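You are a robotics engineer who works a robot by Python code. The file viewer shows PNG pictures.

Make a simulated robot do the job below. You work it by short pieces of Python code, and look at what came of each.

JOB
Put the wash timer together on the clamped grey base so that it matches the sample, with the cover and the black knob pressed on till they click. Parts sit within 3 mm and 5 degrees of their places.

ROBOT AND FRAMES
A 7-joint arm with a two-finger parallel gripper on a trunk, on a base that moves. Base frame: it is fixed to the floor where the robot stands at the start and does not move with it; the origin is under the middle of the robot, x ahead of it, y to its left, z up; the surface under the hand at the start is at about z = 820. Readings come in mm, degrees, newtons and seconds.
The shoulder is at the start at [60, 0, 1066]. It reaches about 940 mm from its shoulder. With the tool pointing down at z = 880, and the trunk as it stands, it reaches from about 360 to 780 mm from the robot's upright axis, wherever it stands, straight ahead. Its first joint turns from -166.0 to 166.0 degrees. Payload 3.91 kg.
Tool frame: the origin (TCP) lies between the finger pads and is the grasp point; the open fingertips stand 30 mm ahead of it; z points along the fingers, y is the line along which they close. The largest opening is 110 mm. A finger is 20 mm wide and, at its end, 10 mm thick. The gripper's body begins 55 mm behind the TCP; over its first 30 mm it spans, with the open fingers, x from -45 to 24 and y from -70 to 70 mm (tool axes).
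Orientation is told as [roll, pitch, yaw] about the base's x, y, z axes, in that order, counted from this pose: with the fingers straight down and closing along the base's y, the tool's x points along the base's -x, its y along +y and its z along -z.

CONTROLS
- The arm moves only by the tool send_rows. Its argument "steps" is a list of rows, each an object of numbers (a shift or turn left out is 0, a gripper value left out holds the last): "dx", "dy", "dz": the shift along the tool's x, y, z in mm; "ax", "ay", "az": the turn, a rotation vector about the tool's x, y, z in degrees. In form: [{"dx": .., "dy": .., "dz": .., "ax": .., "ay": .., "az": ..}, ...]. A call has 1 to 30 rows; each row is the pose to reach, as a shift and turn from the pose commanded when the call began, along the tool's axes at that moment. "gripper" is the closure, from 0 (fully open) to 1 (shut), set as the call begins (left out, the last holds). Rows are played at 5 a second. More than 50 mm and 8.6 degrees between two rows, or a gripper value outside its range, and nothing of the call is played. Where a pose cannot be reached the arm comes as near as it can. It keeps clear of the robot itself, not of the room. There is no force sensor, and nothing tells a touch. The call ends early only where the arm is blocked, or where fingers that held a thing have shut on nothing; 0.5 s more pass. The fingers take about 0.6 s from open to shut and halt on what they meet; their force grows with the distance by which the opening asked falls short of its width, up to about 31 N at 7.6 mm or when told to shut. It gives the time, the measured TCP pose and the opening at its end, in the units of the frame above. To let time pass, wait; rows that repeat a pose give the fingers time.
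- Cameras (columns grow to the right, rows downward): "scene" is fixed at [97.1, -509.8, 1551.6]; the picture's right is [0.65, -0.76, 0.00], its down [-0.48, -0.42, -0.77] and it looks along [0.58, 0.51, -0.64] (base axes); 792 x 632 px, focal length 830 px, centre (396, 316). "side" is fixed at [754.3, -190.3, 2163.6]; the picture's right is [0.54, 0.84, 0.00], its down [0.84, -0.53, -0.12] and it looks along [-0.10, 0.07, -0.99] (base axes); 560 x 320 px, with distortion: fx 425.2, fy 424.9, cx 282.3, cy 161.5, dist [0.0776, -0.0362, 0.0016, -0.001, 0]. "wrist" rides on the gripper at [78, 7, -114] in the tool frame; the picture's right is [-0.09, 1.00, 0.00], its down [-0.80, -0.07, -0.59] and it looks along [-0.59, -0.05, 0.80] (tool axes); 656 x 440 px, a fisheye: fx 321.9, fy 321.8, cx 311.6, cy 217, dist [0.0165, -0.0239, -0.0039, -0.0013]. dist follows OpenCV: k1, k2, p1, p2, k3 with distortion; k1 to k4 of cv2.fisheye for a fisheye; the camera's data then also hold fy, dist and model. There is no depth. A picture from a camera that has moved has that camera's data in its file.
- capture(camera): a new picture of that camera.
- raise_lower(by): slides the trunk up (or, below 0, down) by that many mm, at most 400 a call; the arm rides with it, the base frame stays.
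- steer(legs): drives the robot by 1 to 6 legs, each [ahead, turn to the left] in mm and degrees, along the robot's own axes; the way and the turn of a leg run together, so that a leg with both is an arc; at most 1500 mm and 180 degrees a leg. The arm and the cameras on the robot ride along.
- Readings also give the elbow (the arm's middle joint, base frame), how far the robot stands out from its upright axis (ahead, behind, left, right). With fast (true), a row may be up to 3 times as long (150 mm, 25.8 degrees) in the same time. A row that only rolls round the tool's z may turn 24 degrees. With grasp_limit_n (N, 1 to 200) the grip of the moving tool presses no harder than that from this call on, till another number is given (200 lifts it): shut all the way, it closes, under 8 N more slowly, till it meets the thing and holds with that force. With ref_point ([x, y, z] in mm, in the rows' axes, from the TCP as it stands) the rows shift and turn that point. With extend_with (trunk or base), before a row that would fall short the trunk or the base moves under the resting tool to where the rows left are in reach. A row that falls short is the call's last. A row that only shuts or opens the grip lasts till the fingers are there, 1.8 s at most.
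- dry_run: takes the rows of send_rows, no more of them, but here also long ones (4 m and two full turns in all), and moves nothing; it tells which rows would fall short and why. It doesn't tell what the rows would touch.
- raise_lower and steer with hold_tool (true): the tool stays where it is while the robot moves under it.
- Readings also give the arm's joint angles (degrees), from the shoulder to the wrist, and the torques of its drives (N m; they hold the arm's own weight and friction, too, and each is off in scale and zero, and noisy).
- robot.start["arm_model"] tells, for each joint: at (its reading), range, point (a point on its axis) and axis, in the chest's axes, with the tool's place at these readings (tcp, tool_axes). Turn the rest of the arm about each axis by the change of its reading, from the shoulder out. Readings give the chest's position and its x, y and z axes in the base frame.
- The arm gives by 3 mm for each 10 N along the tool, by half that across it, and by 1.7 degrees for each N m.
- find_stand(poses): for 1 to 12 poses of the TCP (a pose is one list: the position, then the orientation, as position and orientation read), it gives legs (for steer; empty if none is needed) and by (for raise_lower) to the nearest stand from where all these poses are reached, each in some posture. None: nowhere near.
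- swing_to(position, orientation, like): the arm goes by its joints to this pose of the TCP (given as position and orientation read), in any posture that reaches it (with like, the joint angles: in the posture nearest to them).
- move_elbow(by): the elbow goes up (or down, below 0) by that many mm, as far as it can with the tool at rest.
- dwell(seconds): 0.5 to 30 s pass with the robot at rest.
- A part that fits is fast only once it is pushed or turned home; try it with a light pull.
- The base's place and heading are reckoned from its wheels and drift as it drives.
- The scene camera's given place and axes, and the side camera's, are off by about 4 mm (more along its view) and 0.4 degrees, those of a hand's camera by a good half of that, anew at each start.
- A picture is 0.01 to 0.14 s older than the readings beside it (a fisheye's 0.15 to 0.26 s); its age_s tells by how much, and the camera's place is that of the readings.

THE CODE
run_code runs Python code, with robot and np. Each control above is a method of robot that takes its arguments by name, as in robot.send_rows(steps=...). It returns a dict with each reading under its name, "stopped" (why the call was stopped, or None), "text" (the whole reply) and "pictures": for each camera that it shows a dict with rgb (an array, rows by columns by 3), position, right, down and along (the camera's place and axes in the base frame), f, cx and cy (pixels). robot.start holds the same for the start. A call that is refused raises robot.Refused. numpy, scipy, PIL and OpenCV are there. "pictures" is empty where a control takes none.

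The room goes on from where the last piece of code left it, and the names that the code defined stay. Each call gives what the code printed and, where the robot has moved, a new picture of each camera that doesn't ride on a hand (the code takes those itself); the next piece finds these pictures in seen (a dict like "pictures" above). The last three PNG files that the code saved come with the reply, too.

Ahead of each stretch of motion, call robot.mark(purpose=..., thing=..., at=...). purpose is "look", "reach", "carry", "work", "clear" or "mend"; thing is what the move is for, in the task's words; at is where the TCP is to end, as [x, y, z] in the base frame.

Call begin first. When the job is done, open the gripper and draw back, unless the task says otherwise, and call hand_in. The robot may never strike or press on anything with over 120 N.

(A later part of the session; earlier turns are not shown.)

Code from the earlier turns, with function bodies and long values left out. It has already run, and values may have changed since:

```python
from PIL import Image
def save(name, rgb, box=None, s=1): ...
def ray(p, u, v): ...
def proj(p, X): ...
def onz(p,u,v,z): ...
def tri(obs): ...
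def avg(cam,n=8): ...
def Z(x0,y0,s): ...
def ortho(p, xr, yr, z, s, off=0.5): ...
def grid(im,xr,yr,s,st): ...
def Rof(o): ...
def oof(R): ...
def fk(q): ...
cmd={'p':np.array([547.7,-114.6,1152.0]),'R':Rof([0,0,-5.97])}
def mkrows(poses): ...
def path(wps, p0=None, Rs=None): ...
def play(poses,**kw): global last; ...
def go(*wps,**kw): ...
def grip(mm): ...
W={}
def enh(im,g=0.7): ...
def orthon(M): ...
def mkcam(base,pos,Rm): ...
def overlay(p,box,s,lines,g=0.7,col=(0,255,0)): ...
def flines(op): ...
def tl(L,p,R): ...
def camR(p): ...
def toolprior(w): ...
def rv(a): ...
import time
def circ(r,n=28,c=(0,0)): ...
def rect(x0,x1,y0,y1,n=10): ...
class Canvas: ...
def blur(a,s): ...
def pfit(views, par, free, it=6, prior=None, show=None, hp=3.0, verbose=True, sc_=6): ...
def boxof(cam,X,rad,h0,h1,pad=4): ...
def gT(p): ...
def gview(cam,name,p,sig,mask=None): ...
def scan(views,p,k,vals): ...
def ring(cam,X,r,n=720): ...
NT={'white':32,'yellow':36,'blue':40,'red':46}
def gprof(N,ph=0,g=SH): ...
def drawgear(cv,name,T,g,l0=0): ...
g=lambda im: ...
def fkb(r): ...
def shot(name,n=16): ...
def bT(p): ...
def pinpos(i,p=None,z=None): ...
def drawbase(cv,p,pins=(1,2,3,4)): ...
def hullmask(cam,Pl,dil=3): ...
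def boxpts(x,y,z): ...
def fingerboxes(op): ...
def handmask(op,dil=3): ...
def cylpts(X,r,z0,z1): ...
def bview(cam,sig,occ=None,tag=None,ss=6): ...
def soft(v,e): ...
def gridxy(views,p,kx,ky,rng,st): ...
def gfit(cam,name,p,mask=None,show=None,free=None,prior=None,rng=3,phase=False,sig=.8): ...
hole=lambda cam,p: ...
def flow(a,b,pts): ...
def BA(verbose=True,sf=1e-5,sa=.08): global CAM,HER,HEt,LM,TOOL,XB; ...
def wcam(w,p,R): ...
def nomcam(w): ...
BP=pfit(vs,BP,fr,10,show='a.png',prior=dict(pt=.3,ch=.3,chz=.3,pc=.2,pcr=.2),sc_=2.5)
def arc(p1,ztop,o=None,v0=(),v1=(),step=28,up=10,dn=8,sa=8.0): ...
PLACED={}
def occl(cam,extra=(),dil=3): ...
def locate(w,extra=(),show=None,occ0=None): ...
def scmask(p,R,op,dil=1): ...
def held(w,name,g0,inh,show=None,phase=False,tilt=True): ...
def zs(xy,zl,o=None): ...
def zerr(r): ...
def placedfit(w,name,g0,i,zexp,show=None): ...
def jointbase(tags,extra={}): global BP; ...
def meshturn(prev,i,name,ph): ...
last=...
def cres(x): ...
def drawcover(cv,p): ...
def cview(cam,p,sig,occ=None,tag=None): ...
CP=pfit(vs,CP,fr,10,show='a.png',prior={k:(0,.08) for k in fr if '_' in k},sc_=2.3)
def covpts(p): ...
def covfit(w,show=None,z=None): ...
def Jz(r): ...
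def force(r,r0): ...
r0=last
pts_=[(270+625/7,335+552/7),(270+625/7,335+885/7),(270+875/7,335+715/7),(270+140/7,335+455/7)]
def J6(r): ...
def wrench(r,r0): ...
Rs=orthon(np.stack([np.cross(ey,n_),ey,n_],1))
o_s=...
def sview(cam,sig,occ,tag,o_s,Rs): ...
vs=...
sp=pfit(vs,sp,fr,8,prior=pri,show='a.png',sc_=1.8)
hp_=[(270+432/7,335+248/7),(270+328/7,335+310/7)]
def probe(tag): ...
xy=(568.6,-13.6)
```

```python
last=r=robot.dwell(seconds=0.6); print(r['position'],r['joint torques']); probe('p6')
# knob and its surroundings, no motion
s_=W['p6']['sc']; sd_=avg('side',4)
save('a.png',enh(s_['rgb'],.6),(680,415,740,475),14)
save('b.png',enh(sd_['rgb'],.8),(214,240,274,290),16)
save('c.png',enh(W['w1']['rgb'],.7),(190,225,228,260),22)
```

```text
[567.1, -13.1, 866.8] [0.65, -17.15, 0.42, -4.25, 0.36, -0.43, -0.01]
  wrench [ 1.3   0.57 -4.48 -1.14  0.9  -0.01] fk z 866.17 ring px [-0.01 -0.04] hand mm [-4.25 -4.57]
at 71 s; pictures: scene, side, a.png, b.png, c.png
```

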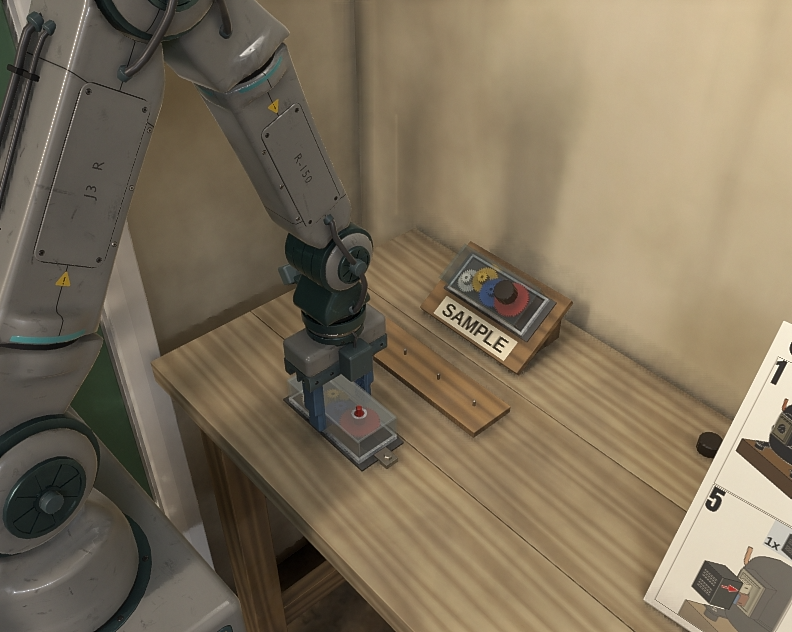

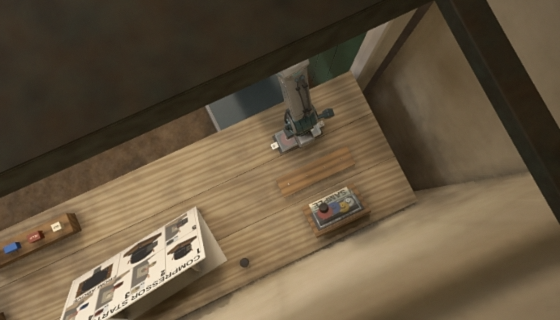

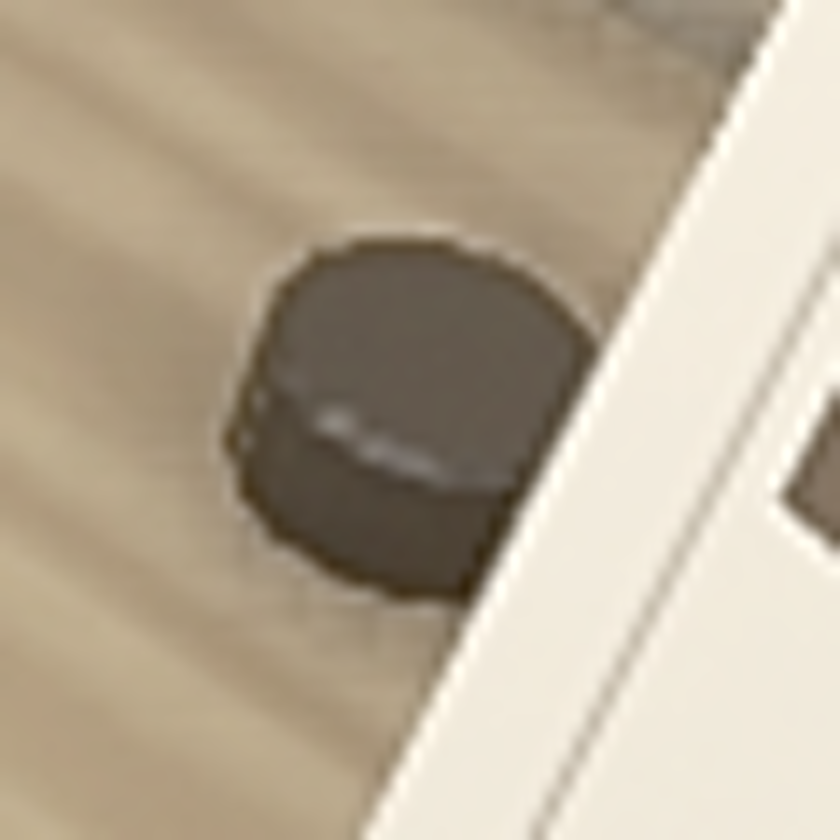

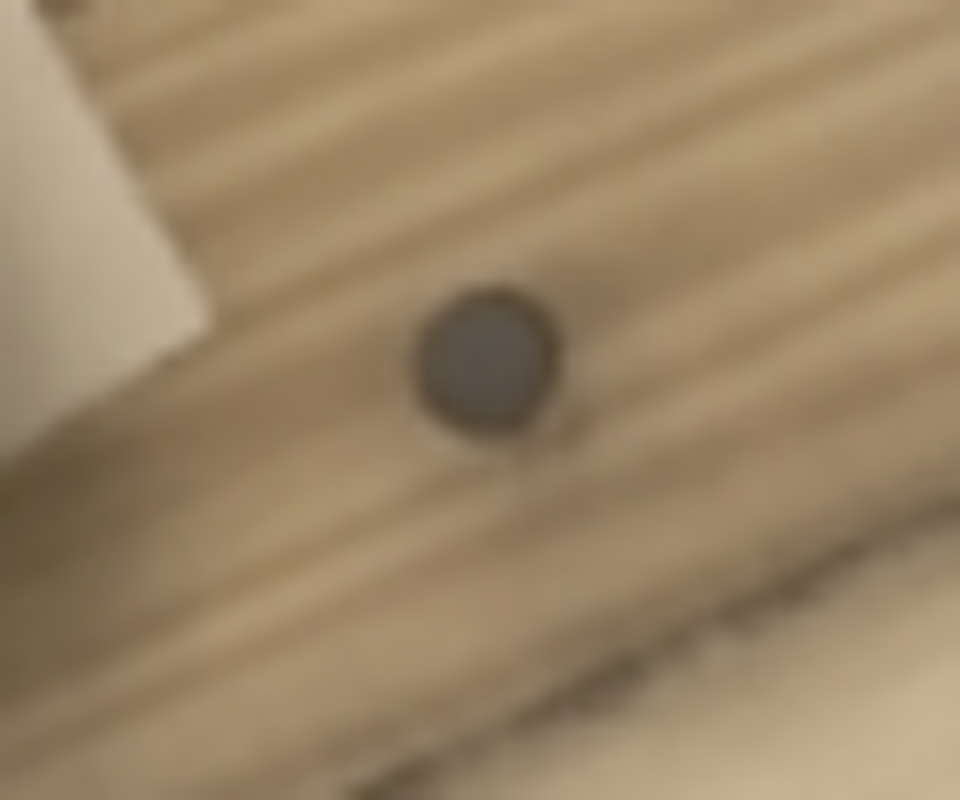

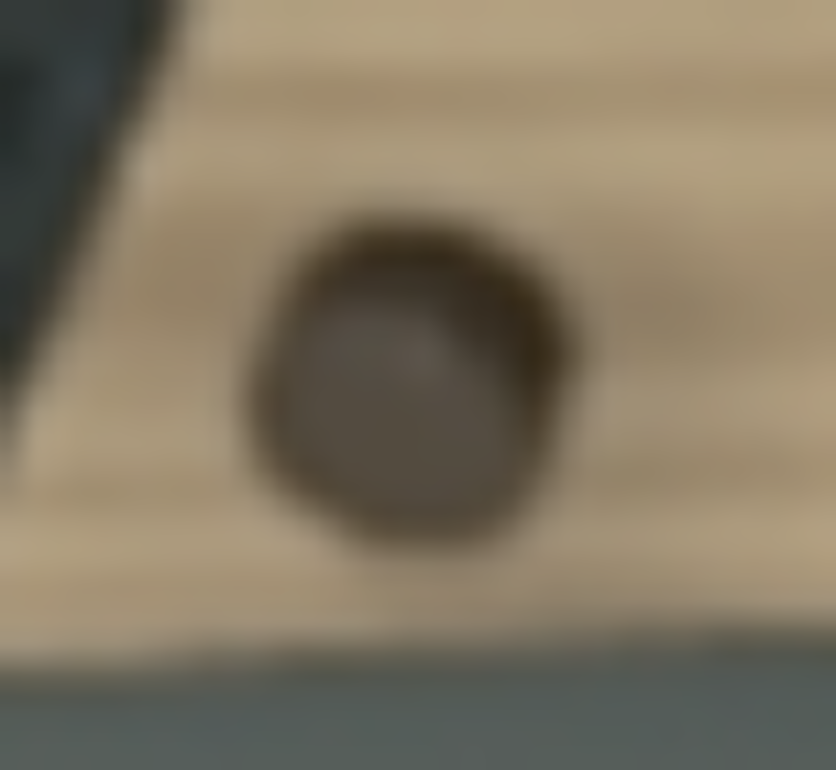

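```python
def kview(cam,p,sig,occ=None,T0=None,tag=None,pad=6):
    def cam_(p):
        c=cam if not tag else mkcam(cam,cam['position']+[p.get(tag+k,0) for k in('_x','_y','_z')],camR(cam))
        return c if T0 is None else mkcam(c,T0[1].T@(c['position']-T0[0]),T0[1].T@camR(c))
    m=hullmask(cam_(p),[cylpts(gT(p)[0],p['r'],0,p['h'])],pad)
    if occ is not None: m&=~occ
    ys,xs=np.nonzero(m); box=(xs.min(),ys.min(),xs.max()+1,ys.max()+1)
    def draw(p):
        cv=Canvas(cam_(p),box); cv.prism(circ(p['r'],48),0,p['h'],gT(p),[1,3,4,5,6,7,8,9],2,xy1=circ(p['r']-p.get('dr',0),48)); return cv
    return dict(rgb=cam['rgb'],box=box,sig=sig,draw=draw,mask=lambda cv:m[box[1]:box[3],box[0]:box[2]],keys=lambda k:(k[-2:-1]!='_') or (tag is not None and k[:-2]==tag))
vv,uu=np.mgrid[:632,:792]; signm=uu>np.interp(vv,[415,475],[680+780/14,680+360/14])-2.5
KP=dict(x=812.5,y=-364.5,z=820.9,ph=0,r=14,h=15)
vs=[kview(CAM['sc'],KP,.4,signm),kview(CAM['sd'],KP,.7),kview(CAM['w1'],KP,.8,handmask(110),pad=3)]
for v in vs: pfit([v],KP,dict(x=.2,y=.2,r=.2),8)
pfit(vs[:1],KP,dict(x=.2,y=.2,r=.2,h=.2),8)
KP=pfit(vs,KP,dict(x=.2,y=.2,r=.2,h=.2),8); KP.pop('rms')
Ts=(o_s+Rs@[sp['ox'],sp['oy'],sp['oz']],Rs@rv([sp['ra'],sp['rb'],sp['rc']]))
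ks_=dict(KP,x=0,y=-34.8,z=39)
vs=[kview(CAM['sc'],ks_,.4,None,Ts,pad=3),kview(W['w19']['cam'],ks_,.8,None,Ts,pad=4)]
ks_=pfit([soft(v,1.2) for v in vs],ks_,dict(x=.2,y=.2,z=.2),8); ks_=pfit(vs,ks_,dict(x=.2,y=.2,z=.2,r=.2,h=.2),10,show='a.png'); print('sample knob bottom, top over plate',ks_['z'],ks_['z']+ks_['h'])
print('sign top',tri([(CAM['sc'],785,321),(CAM['sd'],140+524/8,190+538/8)]))
print('sign foot',tri([(CAM['sc'],644,600),(CAM['sd'],140+445/8,190+130/8),(CAM['w1'],100+135/3.3,130+31/3.3)]))
print('wall foot',[onz(CAM['sd'],214+u/16,240+v/16,821) for u,v in((350,795),(960,500))],onz(CAM['sc'],680+630/14,415+10/14,821))
for (u,v) in ((222,45),(236,85),(175,40),(228,128)):
    o_,d_=ray(CAM['sc'],u,v); wc=TOOL['w0'][0]+[0,0,205]; ax=np.array([.18,.984,0]); t=np.linalg.lstsq(np.stack([d_[:2],-ax[:2]],1),(wc-o_)[:2],rcond=None)[0]; print('wrist side',t[1],o_+d_*t[0]-wc)
```

```text
rms [6.63] x=810.85(0.07,-0.01) y=-365.58(0.08,0.00) r=13.24(0.06,-0.00)
rms [6.27] x=812.37(0.34,0.02) y=-364.71(0.41,-0.13) r=14.54(0.27,0.03)
rms [4.37] x=812.29(0.14,-0.03) y=-365.80(0.11,-0.01) r=13.26(0.09,-0.01)
rms [6.38] x=811.42(0.15,-0.00) y=-365.75(0.09,0.01) r=13.63(0.12,-0.01) h=14.03(0.25,-0.01)
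rms [6.52, 6.42, 5.45] x=811.67(0.11,-0.04) y=-365.79(0.08,0.01) r=13.73(0.09,0.00) h=13.78(0.18,0.04)
rms [3.35, 5.31] x=0.11(0.05,-0.02) y=-34.76(0.07,0.01) z=40.91(0.12,0.04)
rms [7.23, 7.42] x=0.21(0.04,-0.00) y=-34.81(0.06,0.01) z=40.37(0.14,0.01) r=13.75(0.03,0.00) h=14.45(0.15,-0.01)
sample knob bottom, top over plate 40.36555384695632 54.81345672888142
sign top (array([ 738.36, -405.71, 1082.71]), [array([-0.2, -0. ]), array([-0.1,  0.1])])
sign foot (array([ 585.95, -403.26,  825.82]), [array([ 0.4, -0.8]), array([-0.1,  0.1]), array([ 0.1, -0.7])])
wall foot [array([ 866.27, -429.84,  821.  ]), array([ 883.22, -303.85,  821.  ])] [ 873.81 -357.78  821.  ]
wrist side -46.06463062357957 [ -8.29 -45.33   0.76]
wrist side -57.31474532000909 [-10.32 -56.4  -21.22]
wrist side 22.62224587331559 [  4.07  22.26 -16.81]
wrist side -37.40709750022406 [ -6.73 -36.81 -58.28]
at 71 s; pictures: a.png
```

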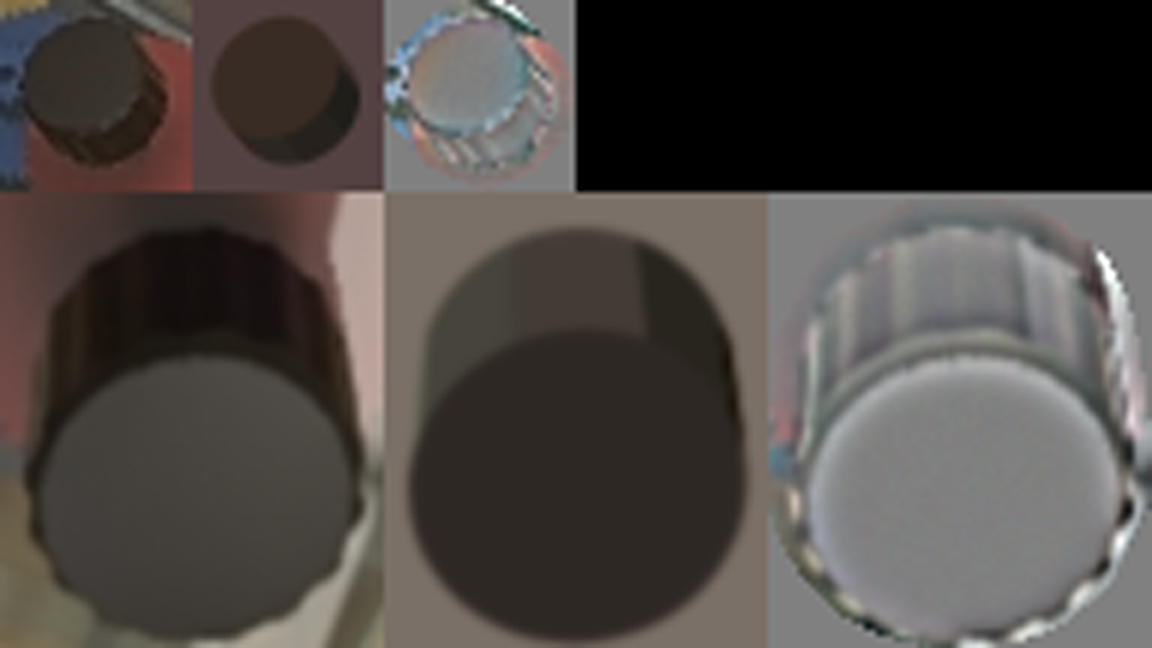

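```python
robot.mark(purpose='clear',thing='cover',at=[567,-14,910])
r=play(zs(xy,[866.3,866.3,866.3]),gripper=grip(76))
assert r['opening']>70
w=shot('w30'); probe('p7')
r=play(zs(xy,[876,894,912]))
robot.mark(purpose='reach',thing='black knob',at=[812,-366,855])
OK_=[0,0,-7.2]
ps=arc([812.0,-365.0,893],965,OK_,(),(20,7,1,0,0),step=48); print(len(ps))
print(robot.dry_run(steps=mkrows(ps+[(np.array([813,-365,854.]),Rof(OK_))]))['text'])
r=play(ps,gripper=grip(48))
w=shot('w31'); sd_=avg('side',3)
save('a.png',enh(w['rgb']),(0,0,656,300),2.2)
save('b.png',enh(sd_['rgb'],.8),(175,170,315,320),7)
save('c.png',enh(w['sc']['rgb'],.8),(270,335,415,480),7)
```

```text
t 71.4 cmd [568.6 -13.6 866.3] [  0.     0.   -97.42] read [567.5, -13.0, 867.1] [0.3, -0.1, -97.3] open 76.5 stopped None 
  tq [0.09, -13.93, -0.24, -3.12, 0.11, 0.08, 0.0] q [-9.9, 26.9, -4.2, 133.5, 5.2, 19.6, 92.4]
w30 cam-derived tcp [567.51 -13.82 866.71] [  0.19  -0.24 -97.31] fk [567.82 -13.43 866.17] [  0.15  -0.13 -97.12]
  wrench [-0.41  0.15  2.62 -0.19 -0.03  0.01] fk z 866.17 ring px [-0. -0.] hand mm [-3.73 -6.93]
t 72.5 cmd [568.6 -13.6 912. ] [  0.     0.   -97.42] read [566.9, -12.6, 912.9] [0.2, -0.1, -97.3] open 76.5 stopped None 
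  tq [0.05, -12.81, -0.33, -4.11, 0.05, -0.01, -0.02] q [-11.7, 19.8, -6.0, 132.9, 4.1, 27.3, 93.7]
18
every row is in reach
t 76.4 cmd [ 812. -365.  893.] [ 0.   0.  -7.2] read [810.5, -366.3, 893.5] [-0.2, 0.0, -7.4] open 48.4 stopped None 
  tq [0.36, -25.98, 1.77, -6.65, 0.09, 0.06, -0.02] q [28.4, 64.8, 10.7, 47.9, -10.7, 67.9, -18.3]
w31 cam-derived tcp [ 812.67 -366.15  893.4 ] [-0.19 -0.13 -7.43] fk [ 811.17 -366.11  892.82] [-0.26 -0.04 -7.43]
at 76 s; pictures: scene, side, a.png, b.png, c.png
```

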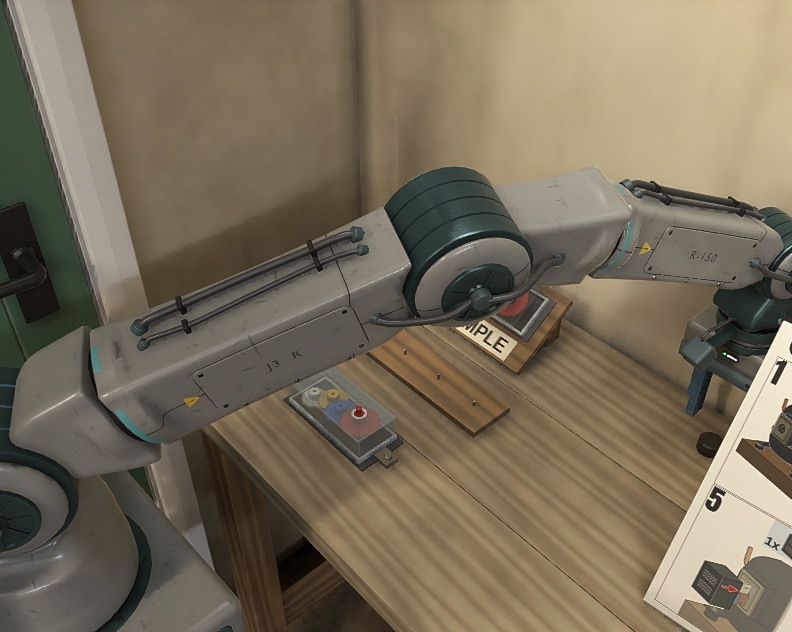

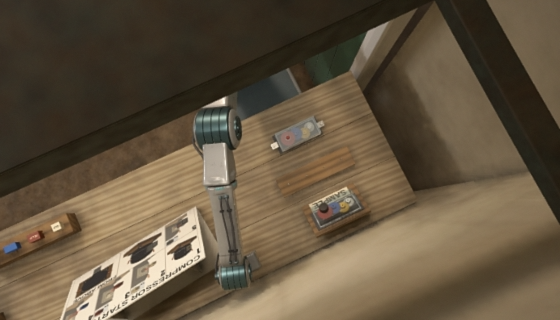

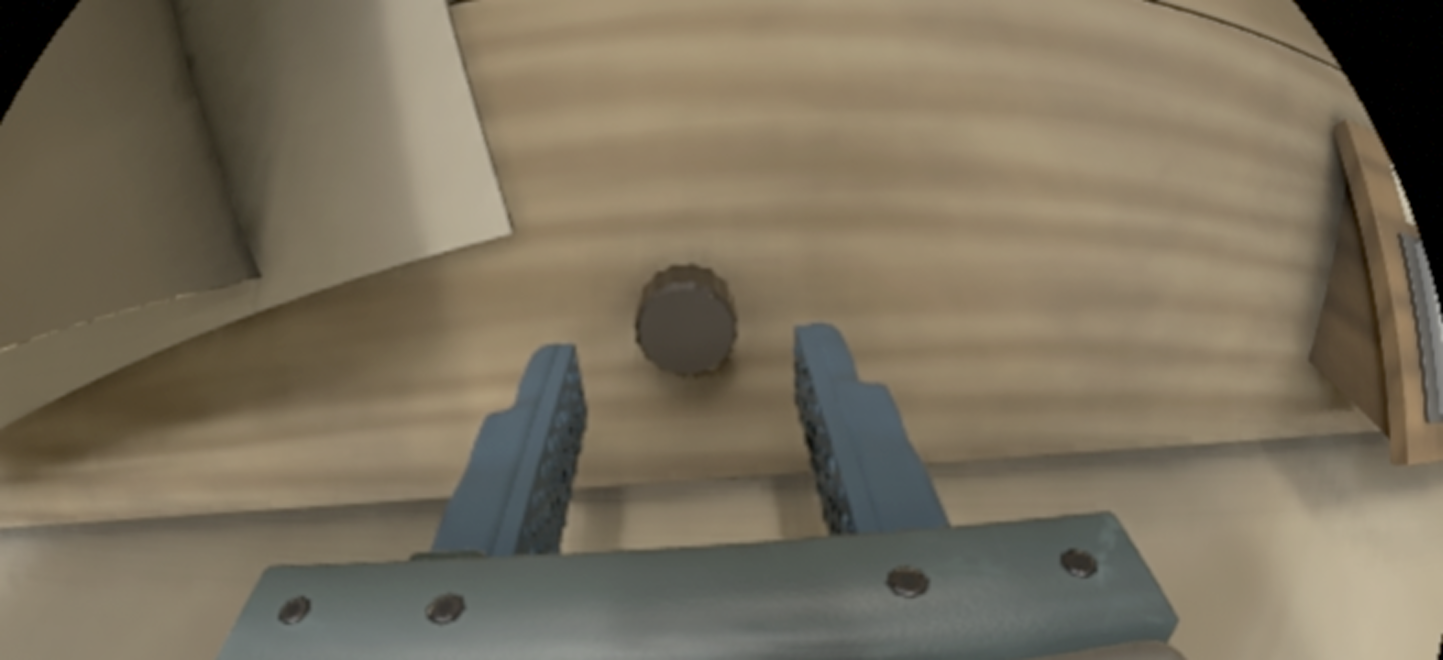

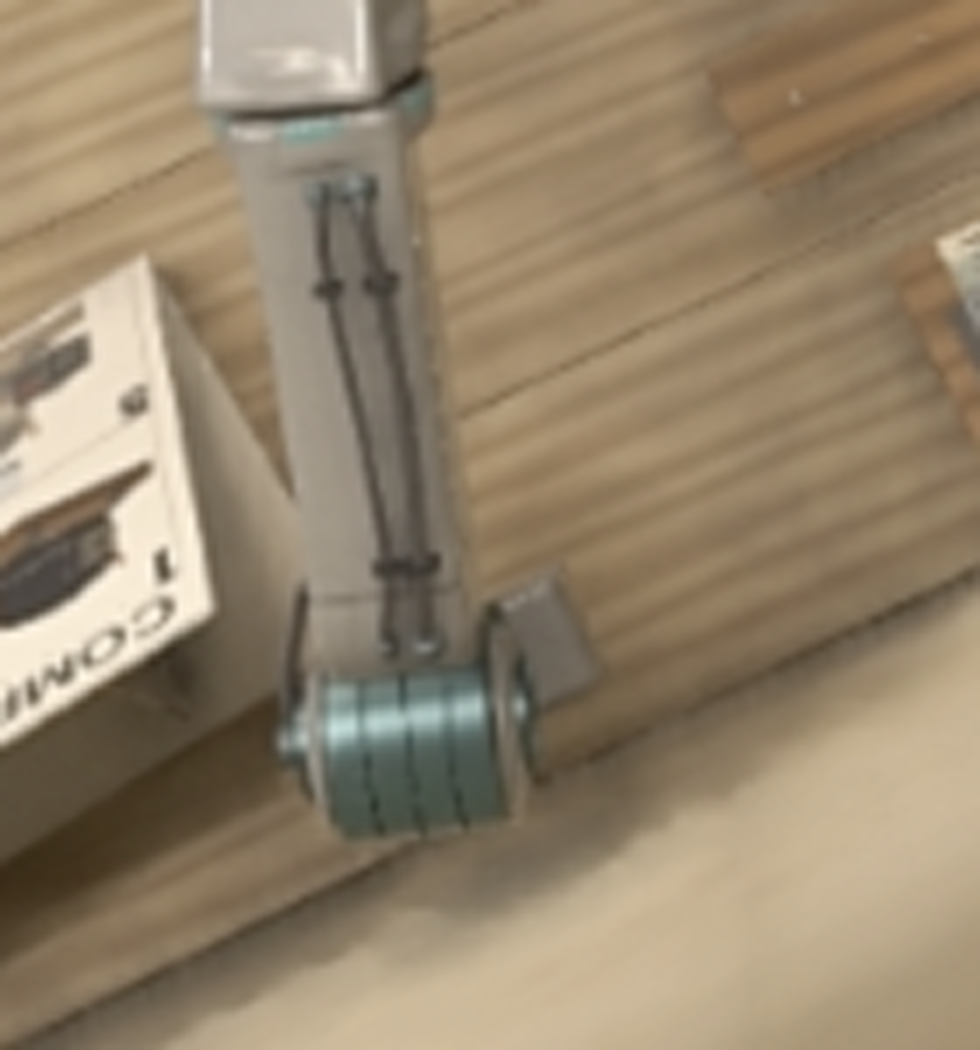

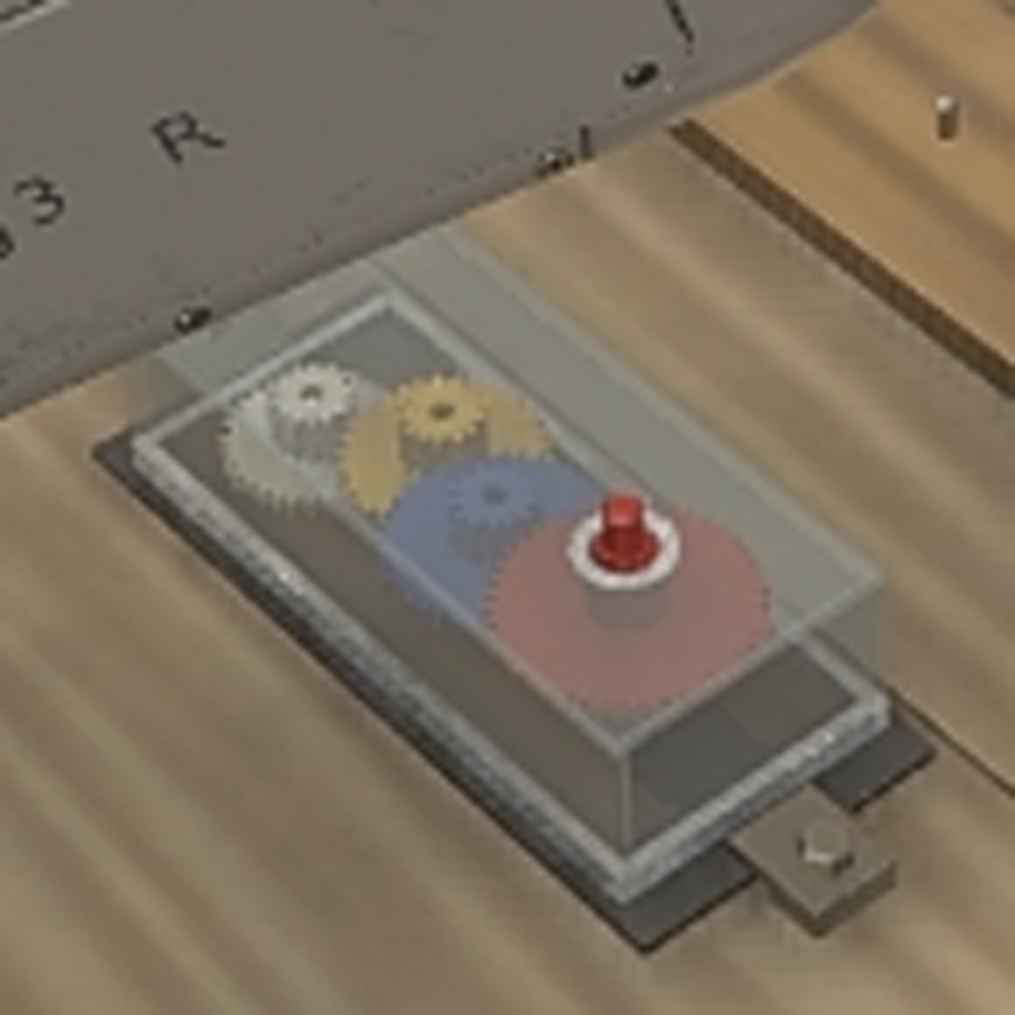

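```python
def kview(cam,p,sig,occ=None,T0=None,tag=None,pad=6):
    def cam_(p):
        c=cam if not tag else mkcam(cam,cam['position']+[p.get(tag+k,0) for k in('_x','_y','_z')],camR(cam))
        return c if T0 is None else mkcam(c,T0[1].T@(c['position']-T0[0]),T0[1].T@camR(c))
    m=hullmask(cam_(p),[cylpts(gT(p)[0],p['r'],0,p['h'])],pad)
    if occ is not None: m&=~occ
    ys,xs=np.nonzero(m); box=(xs.min(),ys.min(),xs.max()+1,ys.max()+1)
    def draw(p):
        cv=Canvas(cam_(p),box); T=gT(p); cv.prism(circ(p['r'],48),0,p['h']-p['c'],T,[1,3,4,5,6,7,8,9],None)
        cv.prism(circ(p['r'],48),p['h']-p['c'],p['h'],T,[10,11,12,13,14,15,16,17],2,xy1=circ(p['r']-p['c'],48)); return cv
    return dict(rgb=cam['rgb'],box=box,sig=sig,draw=draw,mask=lambda cv:m[box[1]:box[3],box[0]:box[2]],keys=lambda k:(k[-2:-1]!='_') or (tag is not None and k[:-2]==tag))
ks_.update(c=1.,h=15.5); ks_.pop('rms',None)
ks_=pfit([kview(CAM['sc'],ks_,.4,None,Ts,pad=3),kview(W['w19']['cam'],ks_,.8,None,Ts,pad=4)],ks_,dict(x=.2,y=.2,z=.2,r=.2,h=.2,c=.2),10)
cam,p_,R_=nomcam(w); KP.update(c=ks_['c'],h=15,r=13.75)
v=kview(cam,KP,.8,handmask(48),pad=8)
k1=pfit([soft(v,1.5)],KP,dict(x=.2,y=.2),6); k1=pfit([v],k1,dict(x=.2,y=.2,r=.2,h=.2,c=.2),10,show='c.png'); k1.pop('rms')
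d=gT(k1)[0][:2]-(p_+R_@[0,0,30])[:2]; print(d); assert np.abs(d).max()<4
xy=cmd['p'][:2]+d
r=play(zs(xy,[880,867,858,854.3,853.7,853.7]))
w=shot('w32'); cam,p_,R_=nomcam(w)
v=kview(cam,k1,.8,handmask(48),pad=8)
k2=pfit([soft(v,1.5)],k1,dict(x=.2,y=.2),6); k2=pfit([v],k2,dict(x=.2,y=.2,r=.2,h=.2,c=.2),10,show='b.png'); k2.pop('rms'); print('in tool',R_.T@(gT(k2)[0]-p_))
save('a.png',enh(w['rgb']),(200,60,440,260),4)
```

```text
rms [7.79, 7.29] x=0.24(0.04,0.00) y=-34.79(0.06,-0.01) z=40.33(0.14,-0.03) r=13.71(0.03,0.00) h=15.51(0.12,0.01) c=1.37(0.06,-0.00)
rms [1.89] x=813.64(0.04,0.10) y=-367.19(0.04,-0.05)
rms [2.99] x=813.81(0.08,0.03) y=-367.30(0.03,-0.01) r=13.79(0.04,0.02) h=15.55(0.21,0.03) c=1.76(0.08,0.05)
[ 2.31 -1.01]
t 77.8 cmd [ 814.31 -366.01  853.7 ] [ 0.   0.  -7.2] read [813.0, -365.4, 854.1] [-0.2, 0.0, -7.4] open 48.4 stopped None 
  tq [0.12, -26.02, 1.65, -6.58, 0.05, -0.04, -0.02] q [28.1, 68.3, 10.3, 47.2, -10.8, 65.1, -18.2]
w32 cam-derived tcp [ 814.03 -366.99  855.11] [-0.25 -0.06 -7.37] fk [ 813.41 -366.14  853.99] [-0.24 -0.02 -7.45]
rms [1.58] x=812.97(0.03,-0.00) y=-366.22(0.03,0.02)
rms [2.56] x=813.06(0.06,-0.00) y=-366.25(0.03,0.00) r=13.70(0.03,0.00) h=15.85(0.14,0.00) c=1.82(0.10,0.00)
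in tool [ 0.44  0.02 33.5 ]
at 78 s; pictures: scene, side, c.png, b.png, a.png
```

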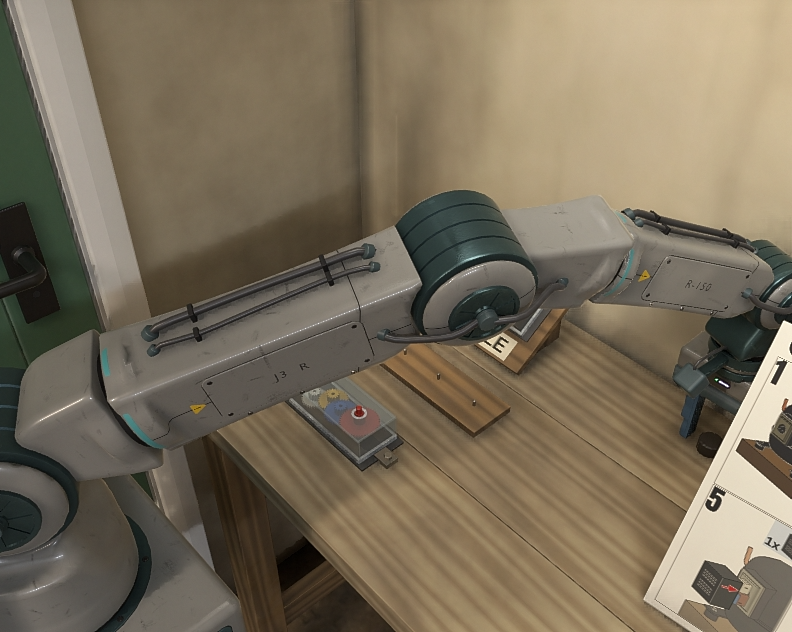

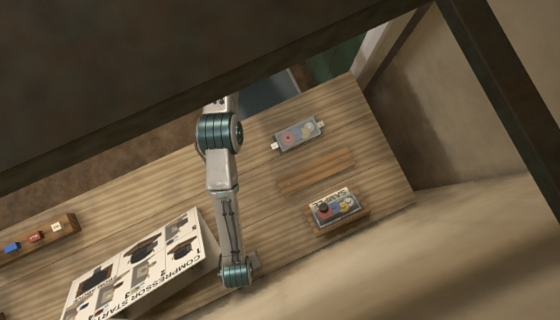

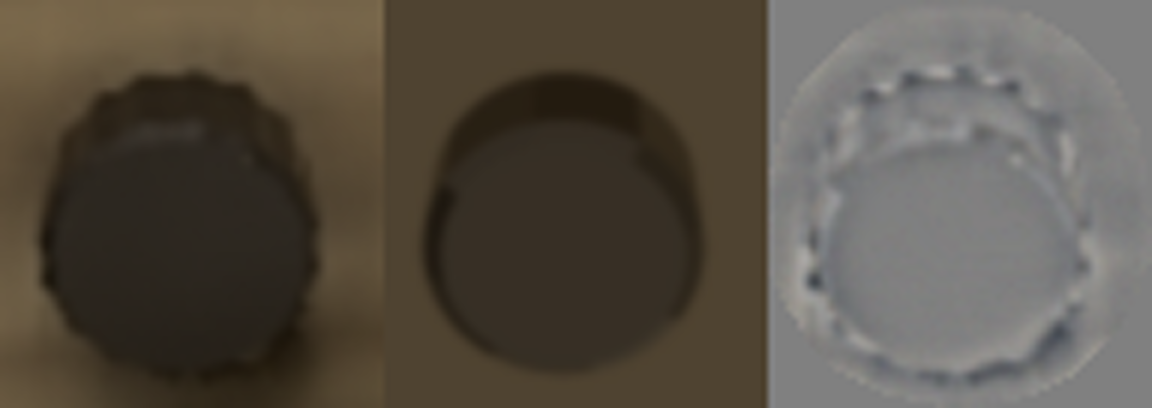

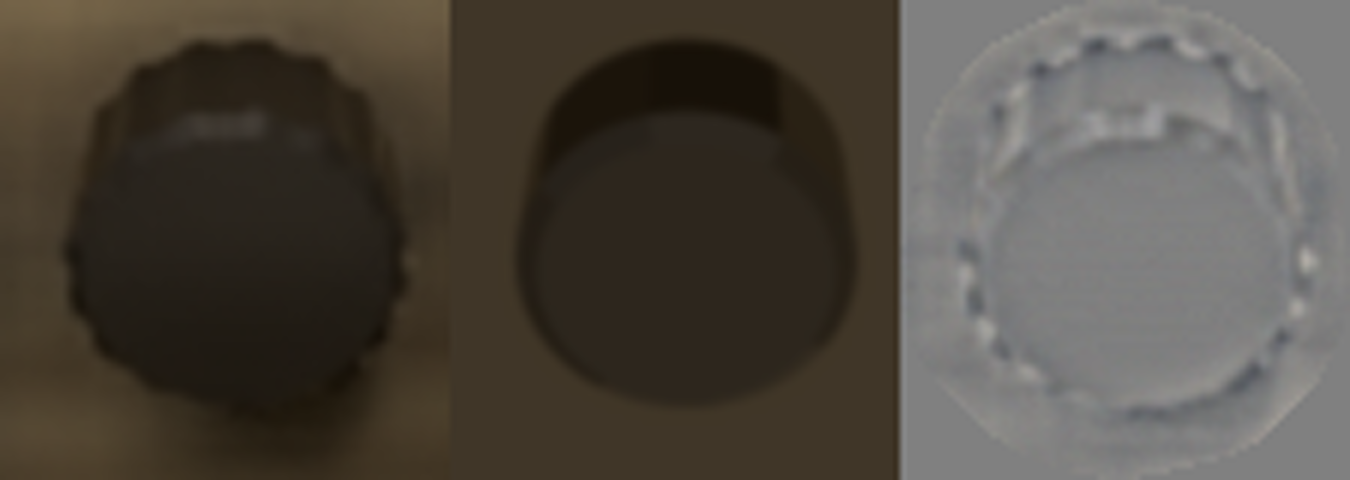

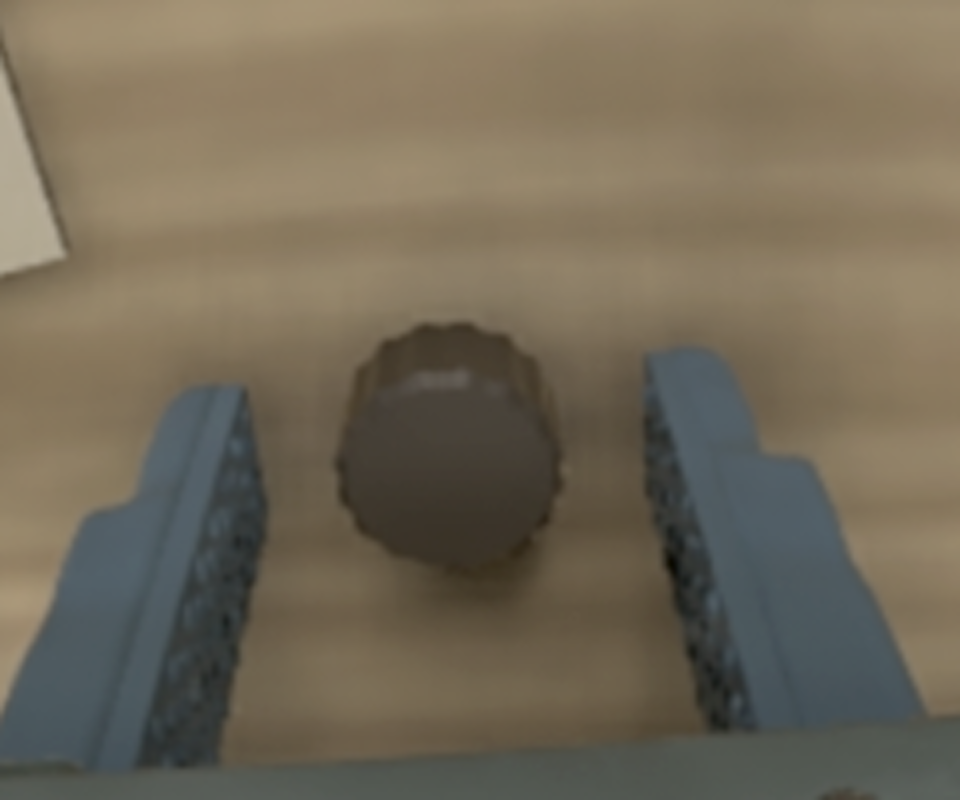

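```python
r=play([(cmd['p'],cmd['R'])],gripper=1.0,grasp_limit_n=30)
assert 24<r['opening']<30
w=shot('w33'); cam,p_,R_=nomcam(w)
k3=pfit([kview(cam,k2,.8,handmask(w['open'],2),pad=6)],k2,dict(x=.2,y=.2),8); k3.pop('rms'); INK=R_.T@(gT(k3)[0]-p_); print(INK)
assert np.abs(INK[:2]).max()<2.5 and abs(INK[2]-33.5)<1.5
SHAFT=np.array([563.0,-48.2,870.2]); tg=SHAFT+[0,0,3.3]-Rof(OK_)@INK+[1.2,0.3,-0.5]; print(tg)
robot.mark(purpose='carry',thing='black knob',at=[563,-48,896])
ps=arc(tg,950,OK_,(6,22,42),(14,5,1,0,0,0),step=48); print(len(ps))
r=play(ps)
w=shot('w34')
save('a.png',enh(w['rgb']),(170,50,560,270),3.6)
save('b.png',enh(w['sc']['rgb'],.7),(270,335,415,480),7)
```

```text
t 78.4 cmd [ 814.31 -366.01  853.7 ] [ 0.   0.  -7.2] read [813.1, -365.5, 853.8] [-0.2, 0.0, -7.4] open 26.6 stopped None 
  tq [0.08, -26.3, 1.66, -6.38, 0.06, 0.01, -0.02] q [28.1, 68.3, 10.3, 47.1, -10.8, 65.2, -18.2]
w33 cam-derived tcp [ 814.11 -367.18  854.8 ] [-0.25 -0.05 -7.37] fk [ 813.52 -366.34  854.56] [-0.25 -0.01 -7.47]
rms [2.42] x=813.09(0.03,-0.00) y=-366.32(0.04,-0.00)
[ 0.52  0.1  33.49]
[564.7  -48.06 906.49]
21
t 82.7 cmd [564.7  -48.06 906.49] [ 0.   0.  -7.2] read [564.3, -47.2, 907.4] [0.0, 0.2, -7.5] open 26.6 stopped None 
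  tq [0.17, -13.56, 1.21, -3.75, 0.1, 0.11, -0.02] q [11.5, 20.9, 13.6, 133.1, -10.7, 27.1, 12.2]
w34 cam-derived tcp [565.76 -48.51 908.37] [-0.    0.09 -7.49] fk [564.36 -47.82 907.73] [-0.04  0.16 -7.38]
at 83 s; pictures: scene, side, a.png, b.png
```

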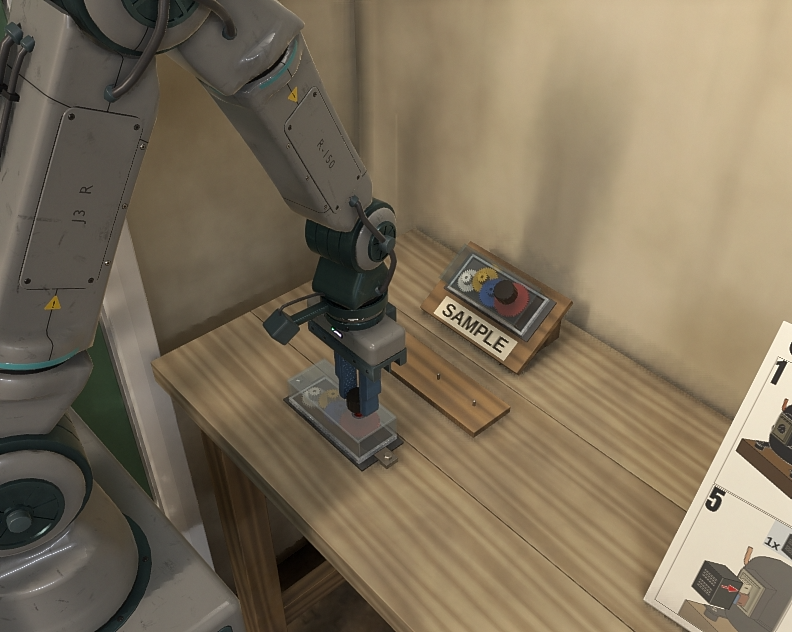

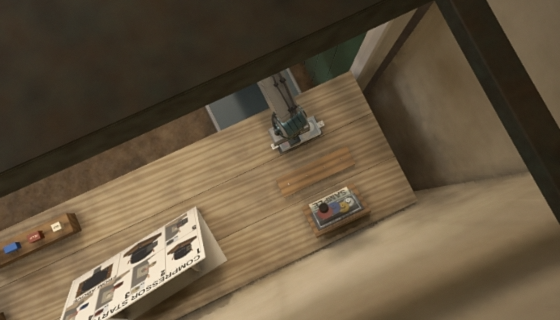

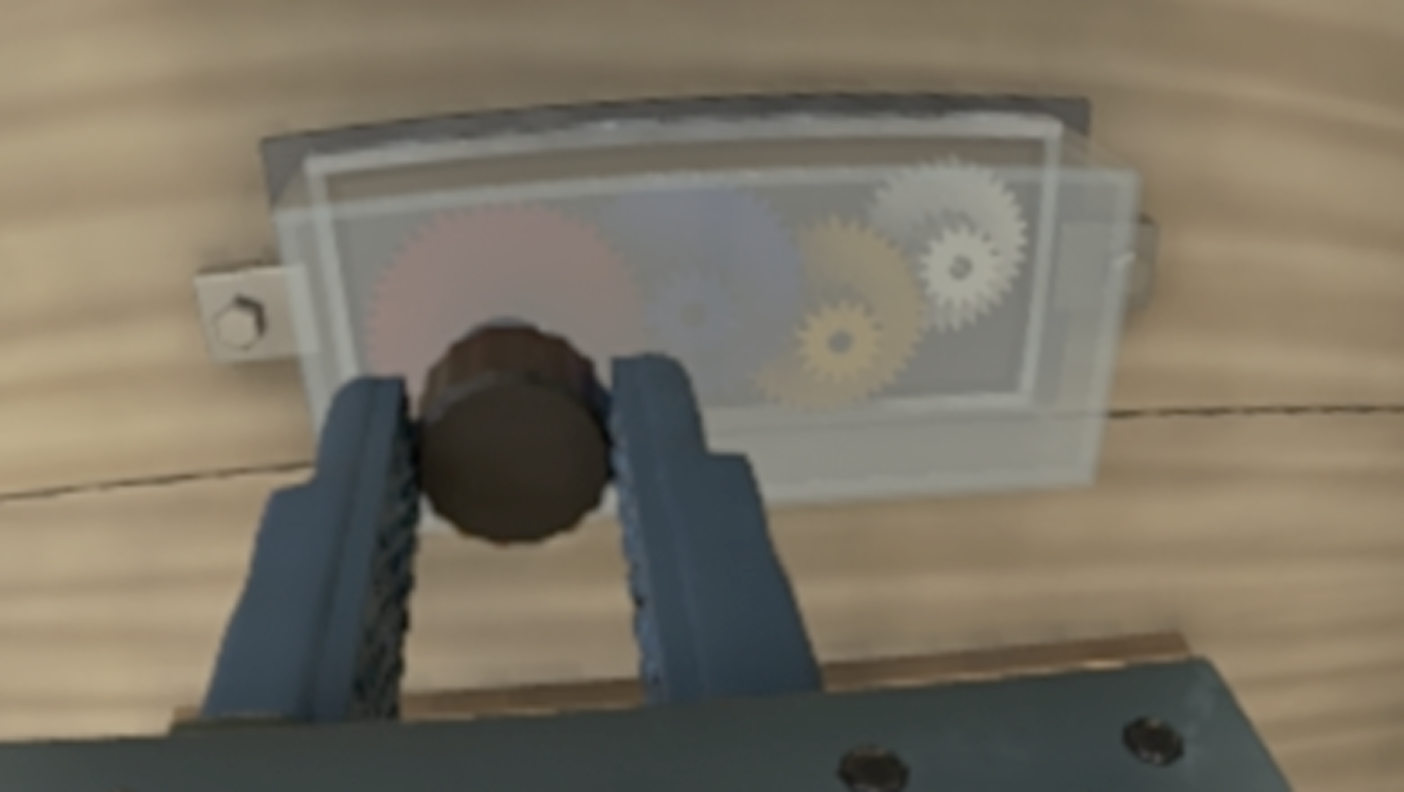

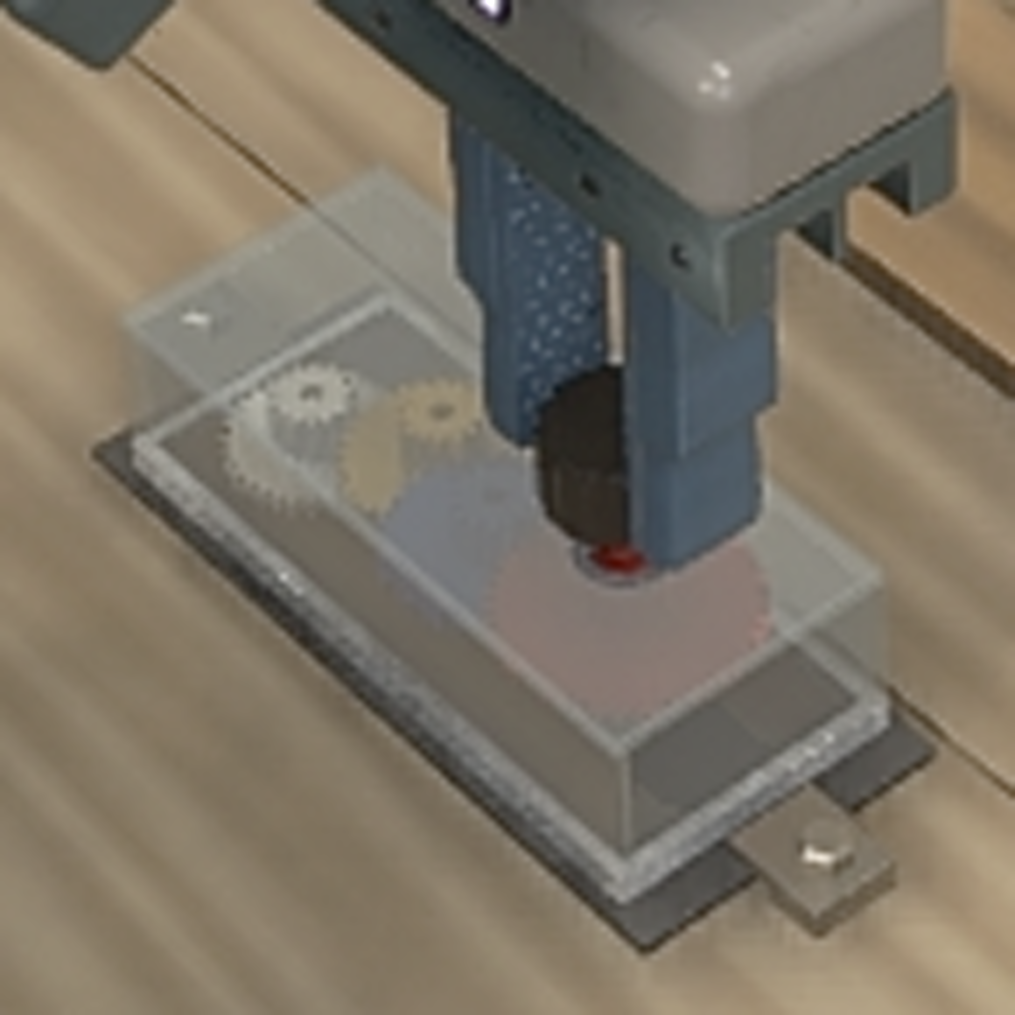

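```python
CS=dict(CP,x=567.1,y=-13.7,z=823.9,ph=-7.3,tx=0,ty=0)
def knobfit(w,show=None):
    _,p_,R_=nomcam(w); X=p_+R_@INK
    cam,p_,R_=locate(w,[covpts(CS),cylpts(X,14,0,16)]); X=p_+R_@INK; print('by hand',X)
    k=dict(k3,x=X[0],y=X[1],z=X[2],tx=0,ty=0); cs=dict(CAM['sc'],rgb=w['sc']['rgb'])
    near=hullmask(cs,[b@R_.T+p_ for b in fingerboxes(w['open'])[:2]],1)
    vs=[kview(cam,k,.8,handmask(w['open'],2),pad=5),kview(cs,k,.4,near,pad=3)]
    print('wrist',end=' '); pfit(vs[:1],k,dict(x=.2,y=.2),8)
    print('scene',end=' '); pfit(vs[1:],k,dict(x=.2,y=.2),8)
    print('both',end=' '); k=pfit(vs,k,dict(x=.2,y=.2,z=.2),8,show=show); k.pop('rms')
    return k
k=knobfit(w,'a.png')
occ=handmask(w['open'])|hullmask(w['cam'],[cylpts(gT(k)[0],14,0,16)],4)
for n in ('white','yellow','blue','red'):
    g_=PLACED[n]; oth=[cylpts(gT(PLACED[m])[0],NT[m]/2+1,-3,0) for m in PLACED if PLACED[m]['z']>g_['z']]
    print(n,end=' '); gfit(w['cam'],n,g_,~(occ|hullmask(w['cam'],oth,1)),rng=0)
print('cover',end=' '); pfit([cview(w['cam'],CS,.8,occ)],CS,dict(x=.2,y=.2,ph=.15),8)
# shaft top in the scene picture
cs=dict(CAM['sc'],rgb=W['w31']['sc']['rgb'])
Image.fromarray(overlay(cs,(345,398,375,425),30,[np.c_[circ(3.3,16)[list(range(16))+[0]],np.zeros(17)]+SHAFT,np.c_[circ(9,24)[list(range(24))+[0]],np.zeros(25)]+SHAFT-[0,0,9.7]],.8)).save('b.png')
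```

```text
rms [2.75] k_x=0.30(0.04,0.04) k_y=0.10(0.07,-0.02) k_z=-0.10(0.07,-0.05) k_a=-0.00(0.01,0.01) k_b=0.00(0.01,0.01) k_c=0.03(0.01,-0.00)
tool [565.11 -47.72 907.73] [-0.01  0.1  -7.46] minus cmd [0.41 0.35 1.25]
by hand [564.56 -47.55 874.25]
wrist rms [3.52] x=564.34(0.02,-0.00) y=-47.66(0.03,-0.00)
scene rms [9.94] x=564.06(0.17,-0.01) y=-47.56(0.21,-0.02)
both rms [3.53, 10.1] x=564.25(0.06,0.01) y=-47.64(0.03,-0.00) z=874.45(0.11,-0.01)
white rms [4.46] x=567.04(0.04,-0.00) y=29.35(0.04,-0.00) ph=8.13(0.19,-0.01) pp=9.39(0.56,0.00)
yellow rms [3.0] x=575.10(0.06,-0.00) y=5.79(0.05,-0.00) ph=9.06(0.27,0.01) pp=7.21(0.66,-0.02)
blue rms [3.89] x=562.99(0.11,-0.05) y=-18.57(0.14,-0.03) ph=4.19(0.48,-0.21) pp=6.98(2.86,-0.19)
red rms [3.75] x=563.59(0.12,0.01) y=-48.11(0.17,-0.02) ph=7.51(0.43,-0.05)
cover rms [4.55] x=567.67(0.01,-0.01) y=-13.93(0.02,-0.01) ph=-7.17(0.02,-0.00)
at 83 s; pictures: a.png, b.png
```

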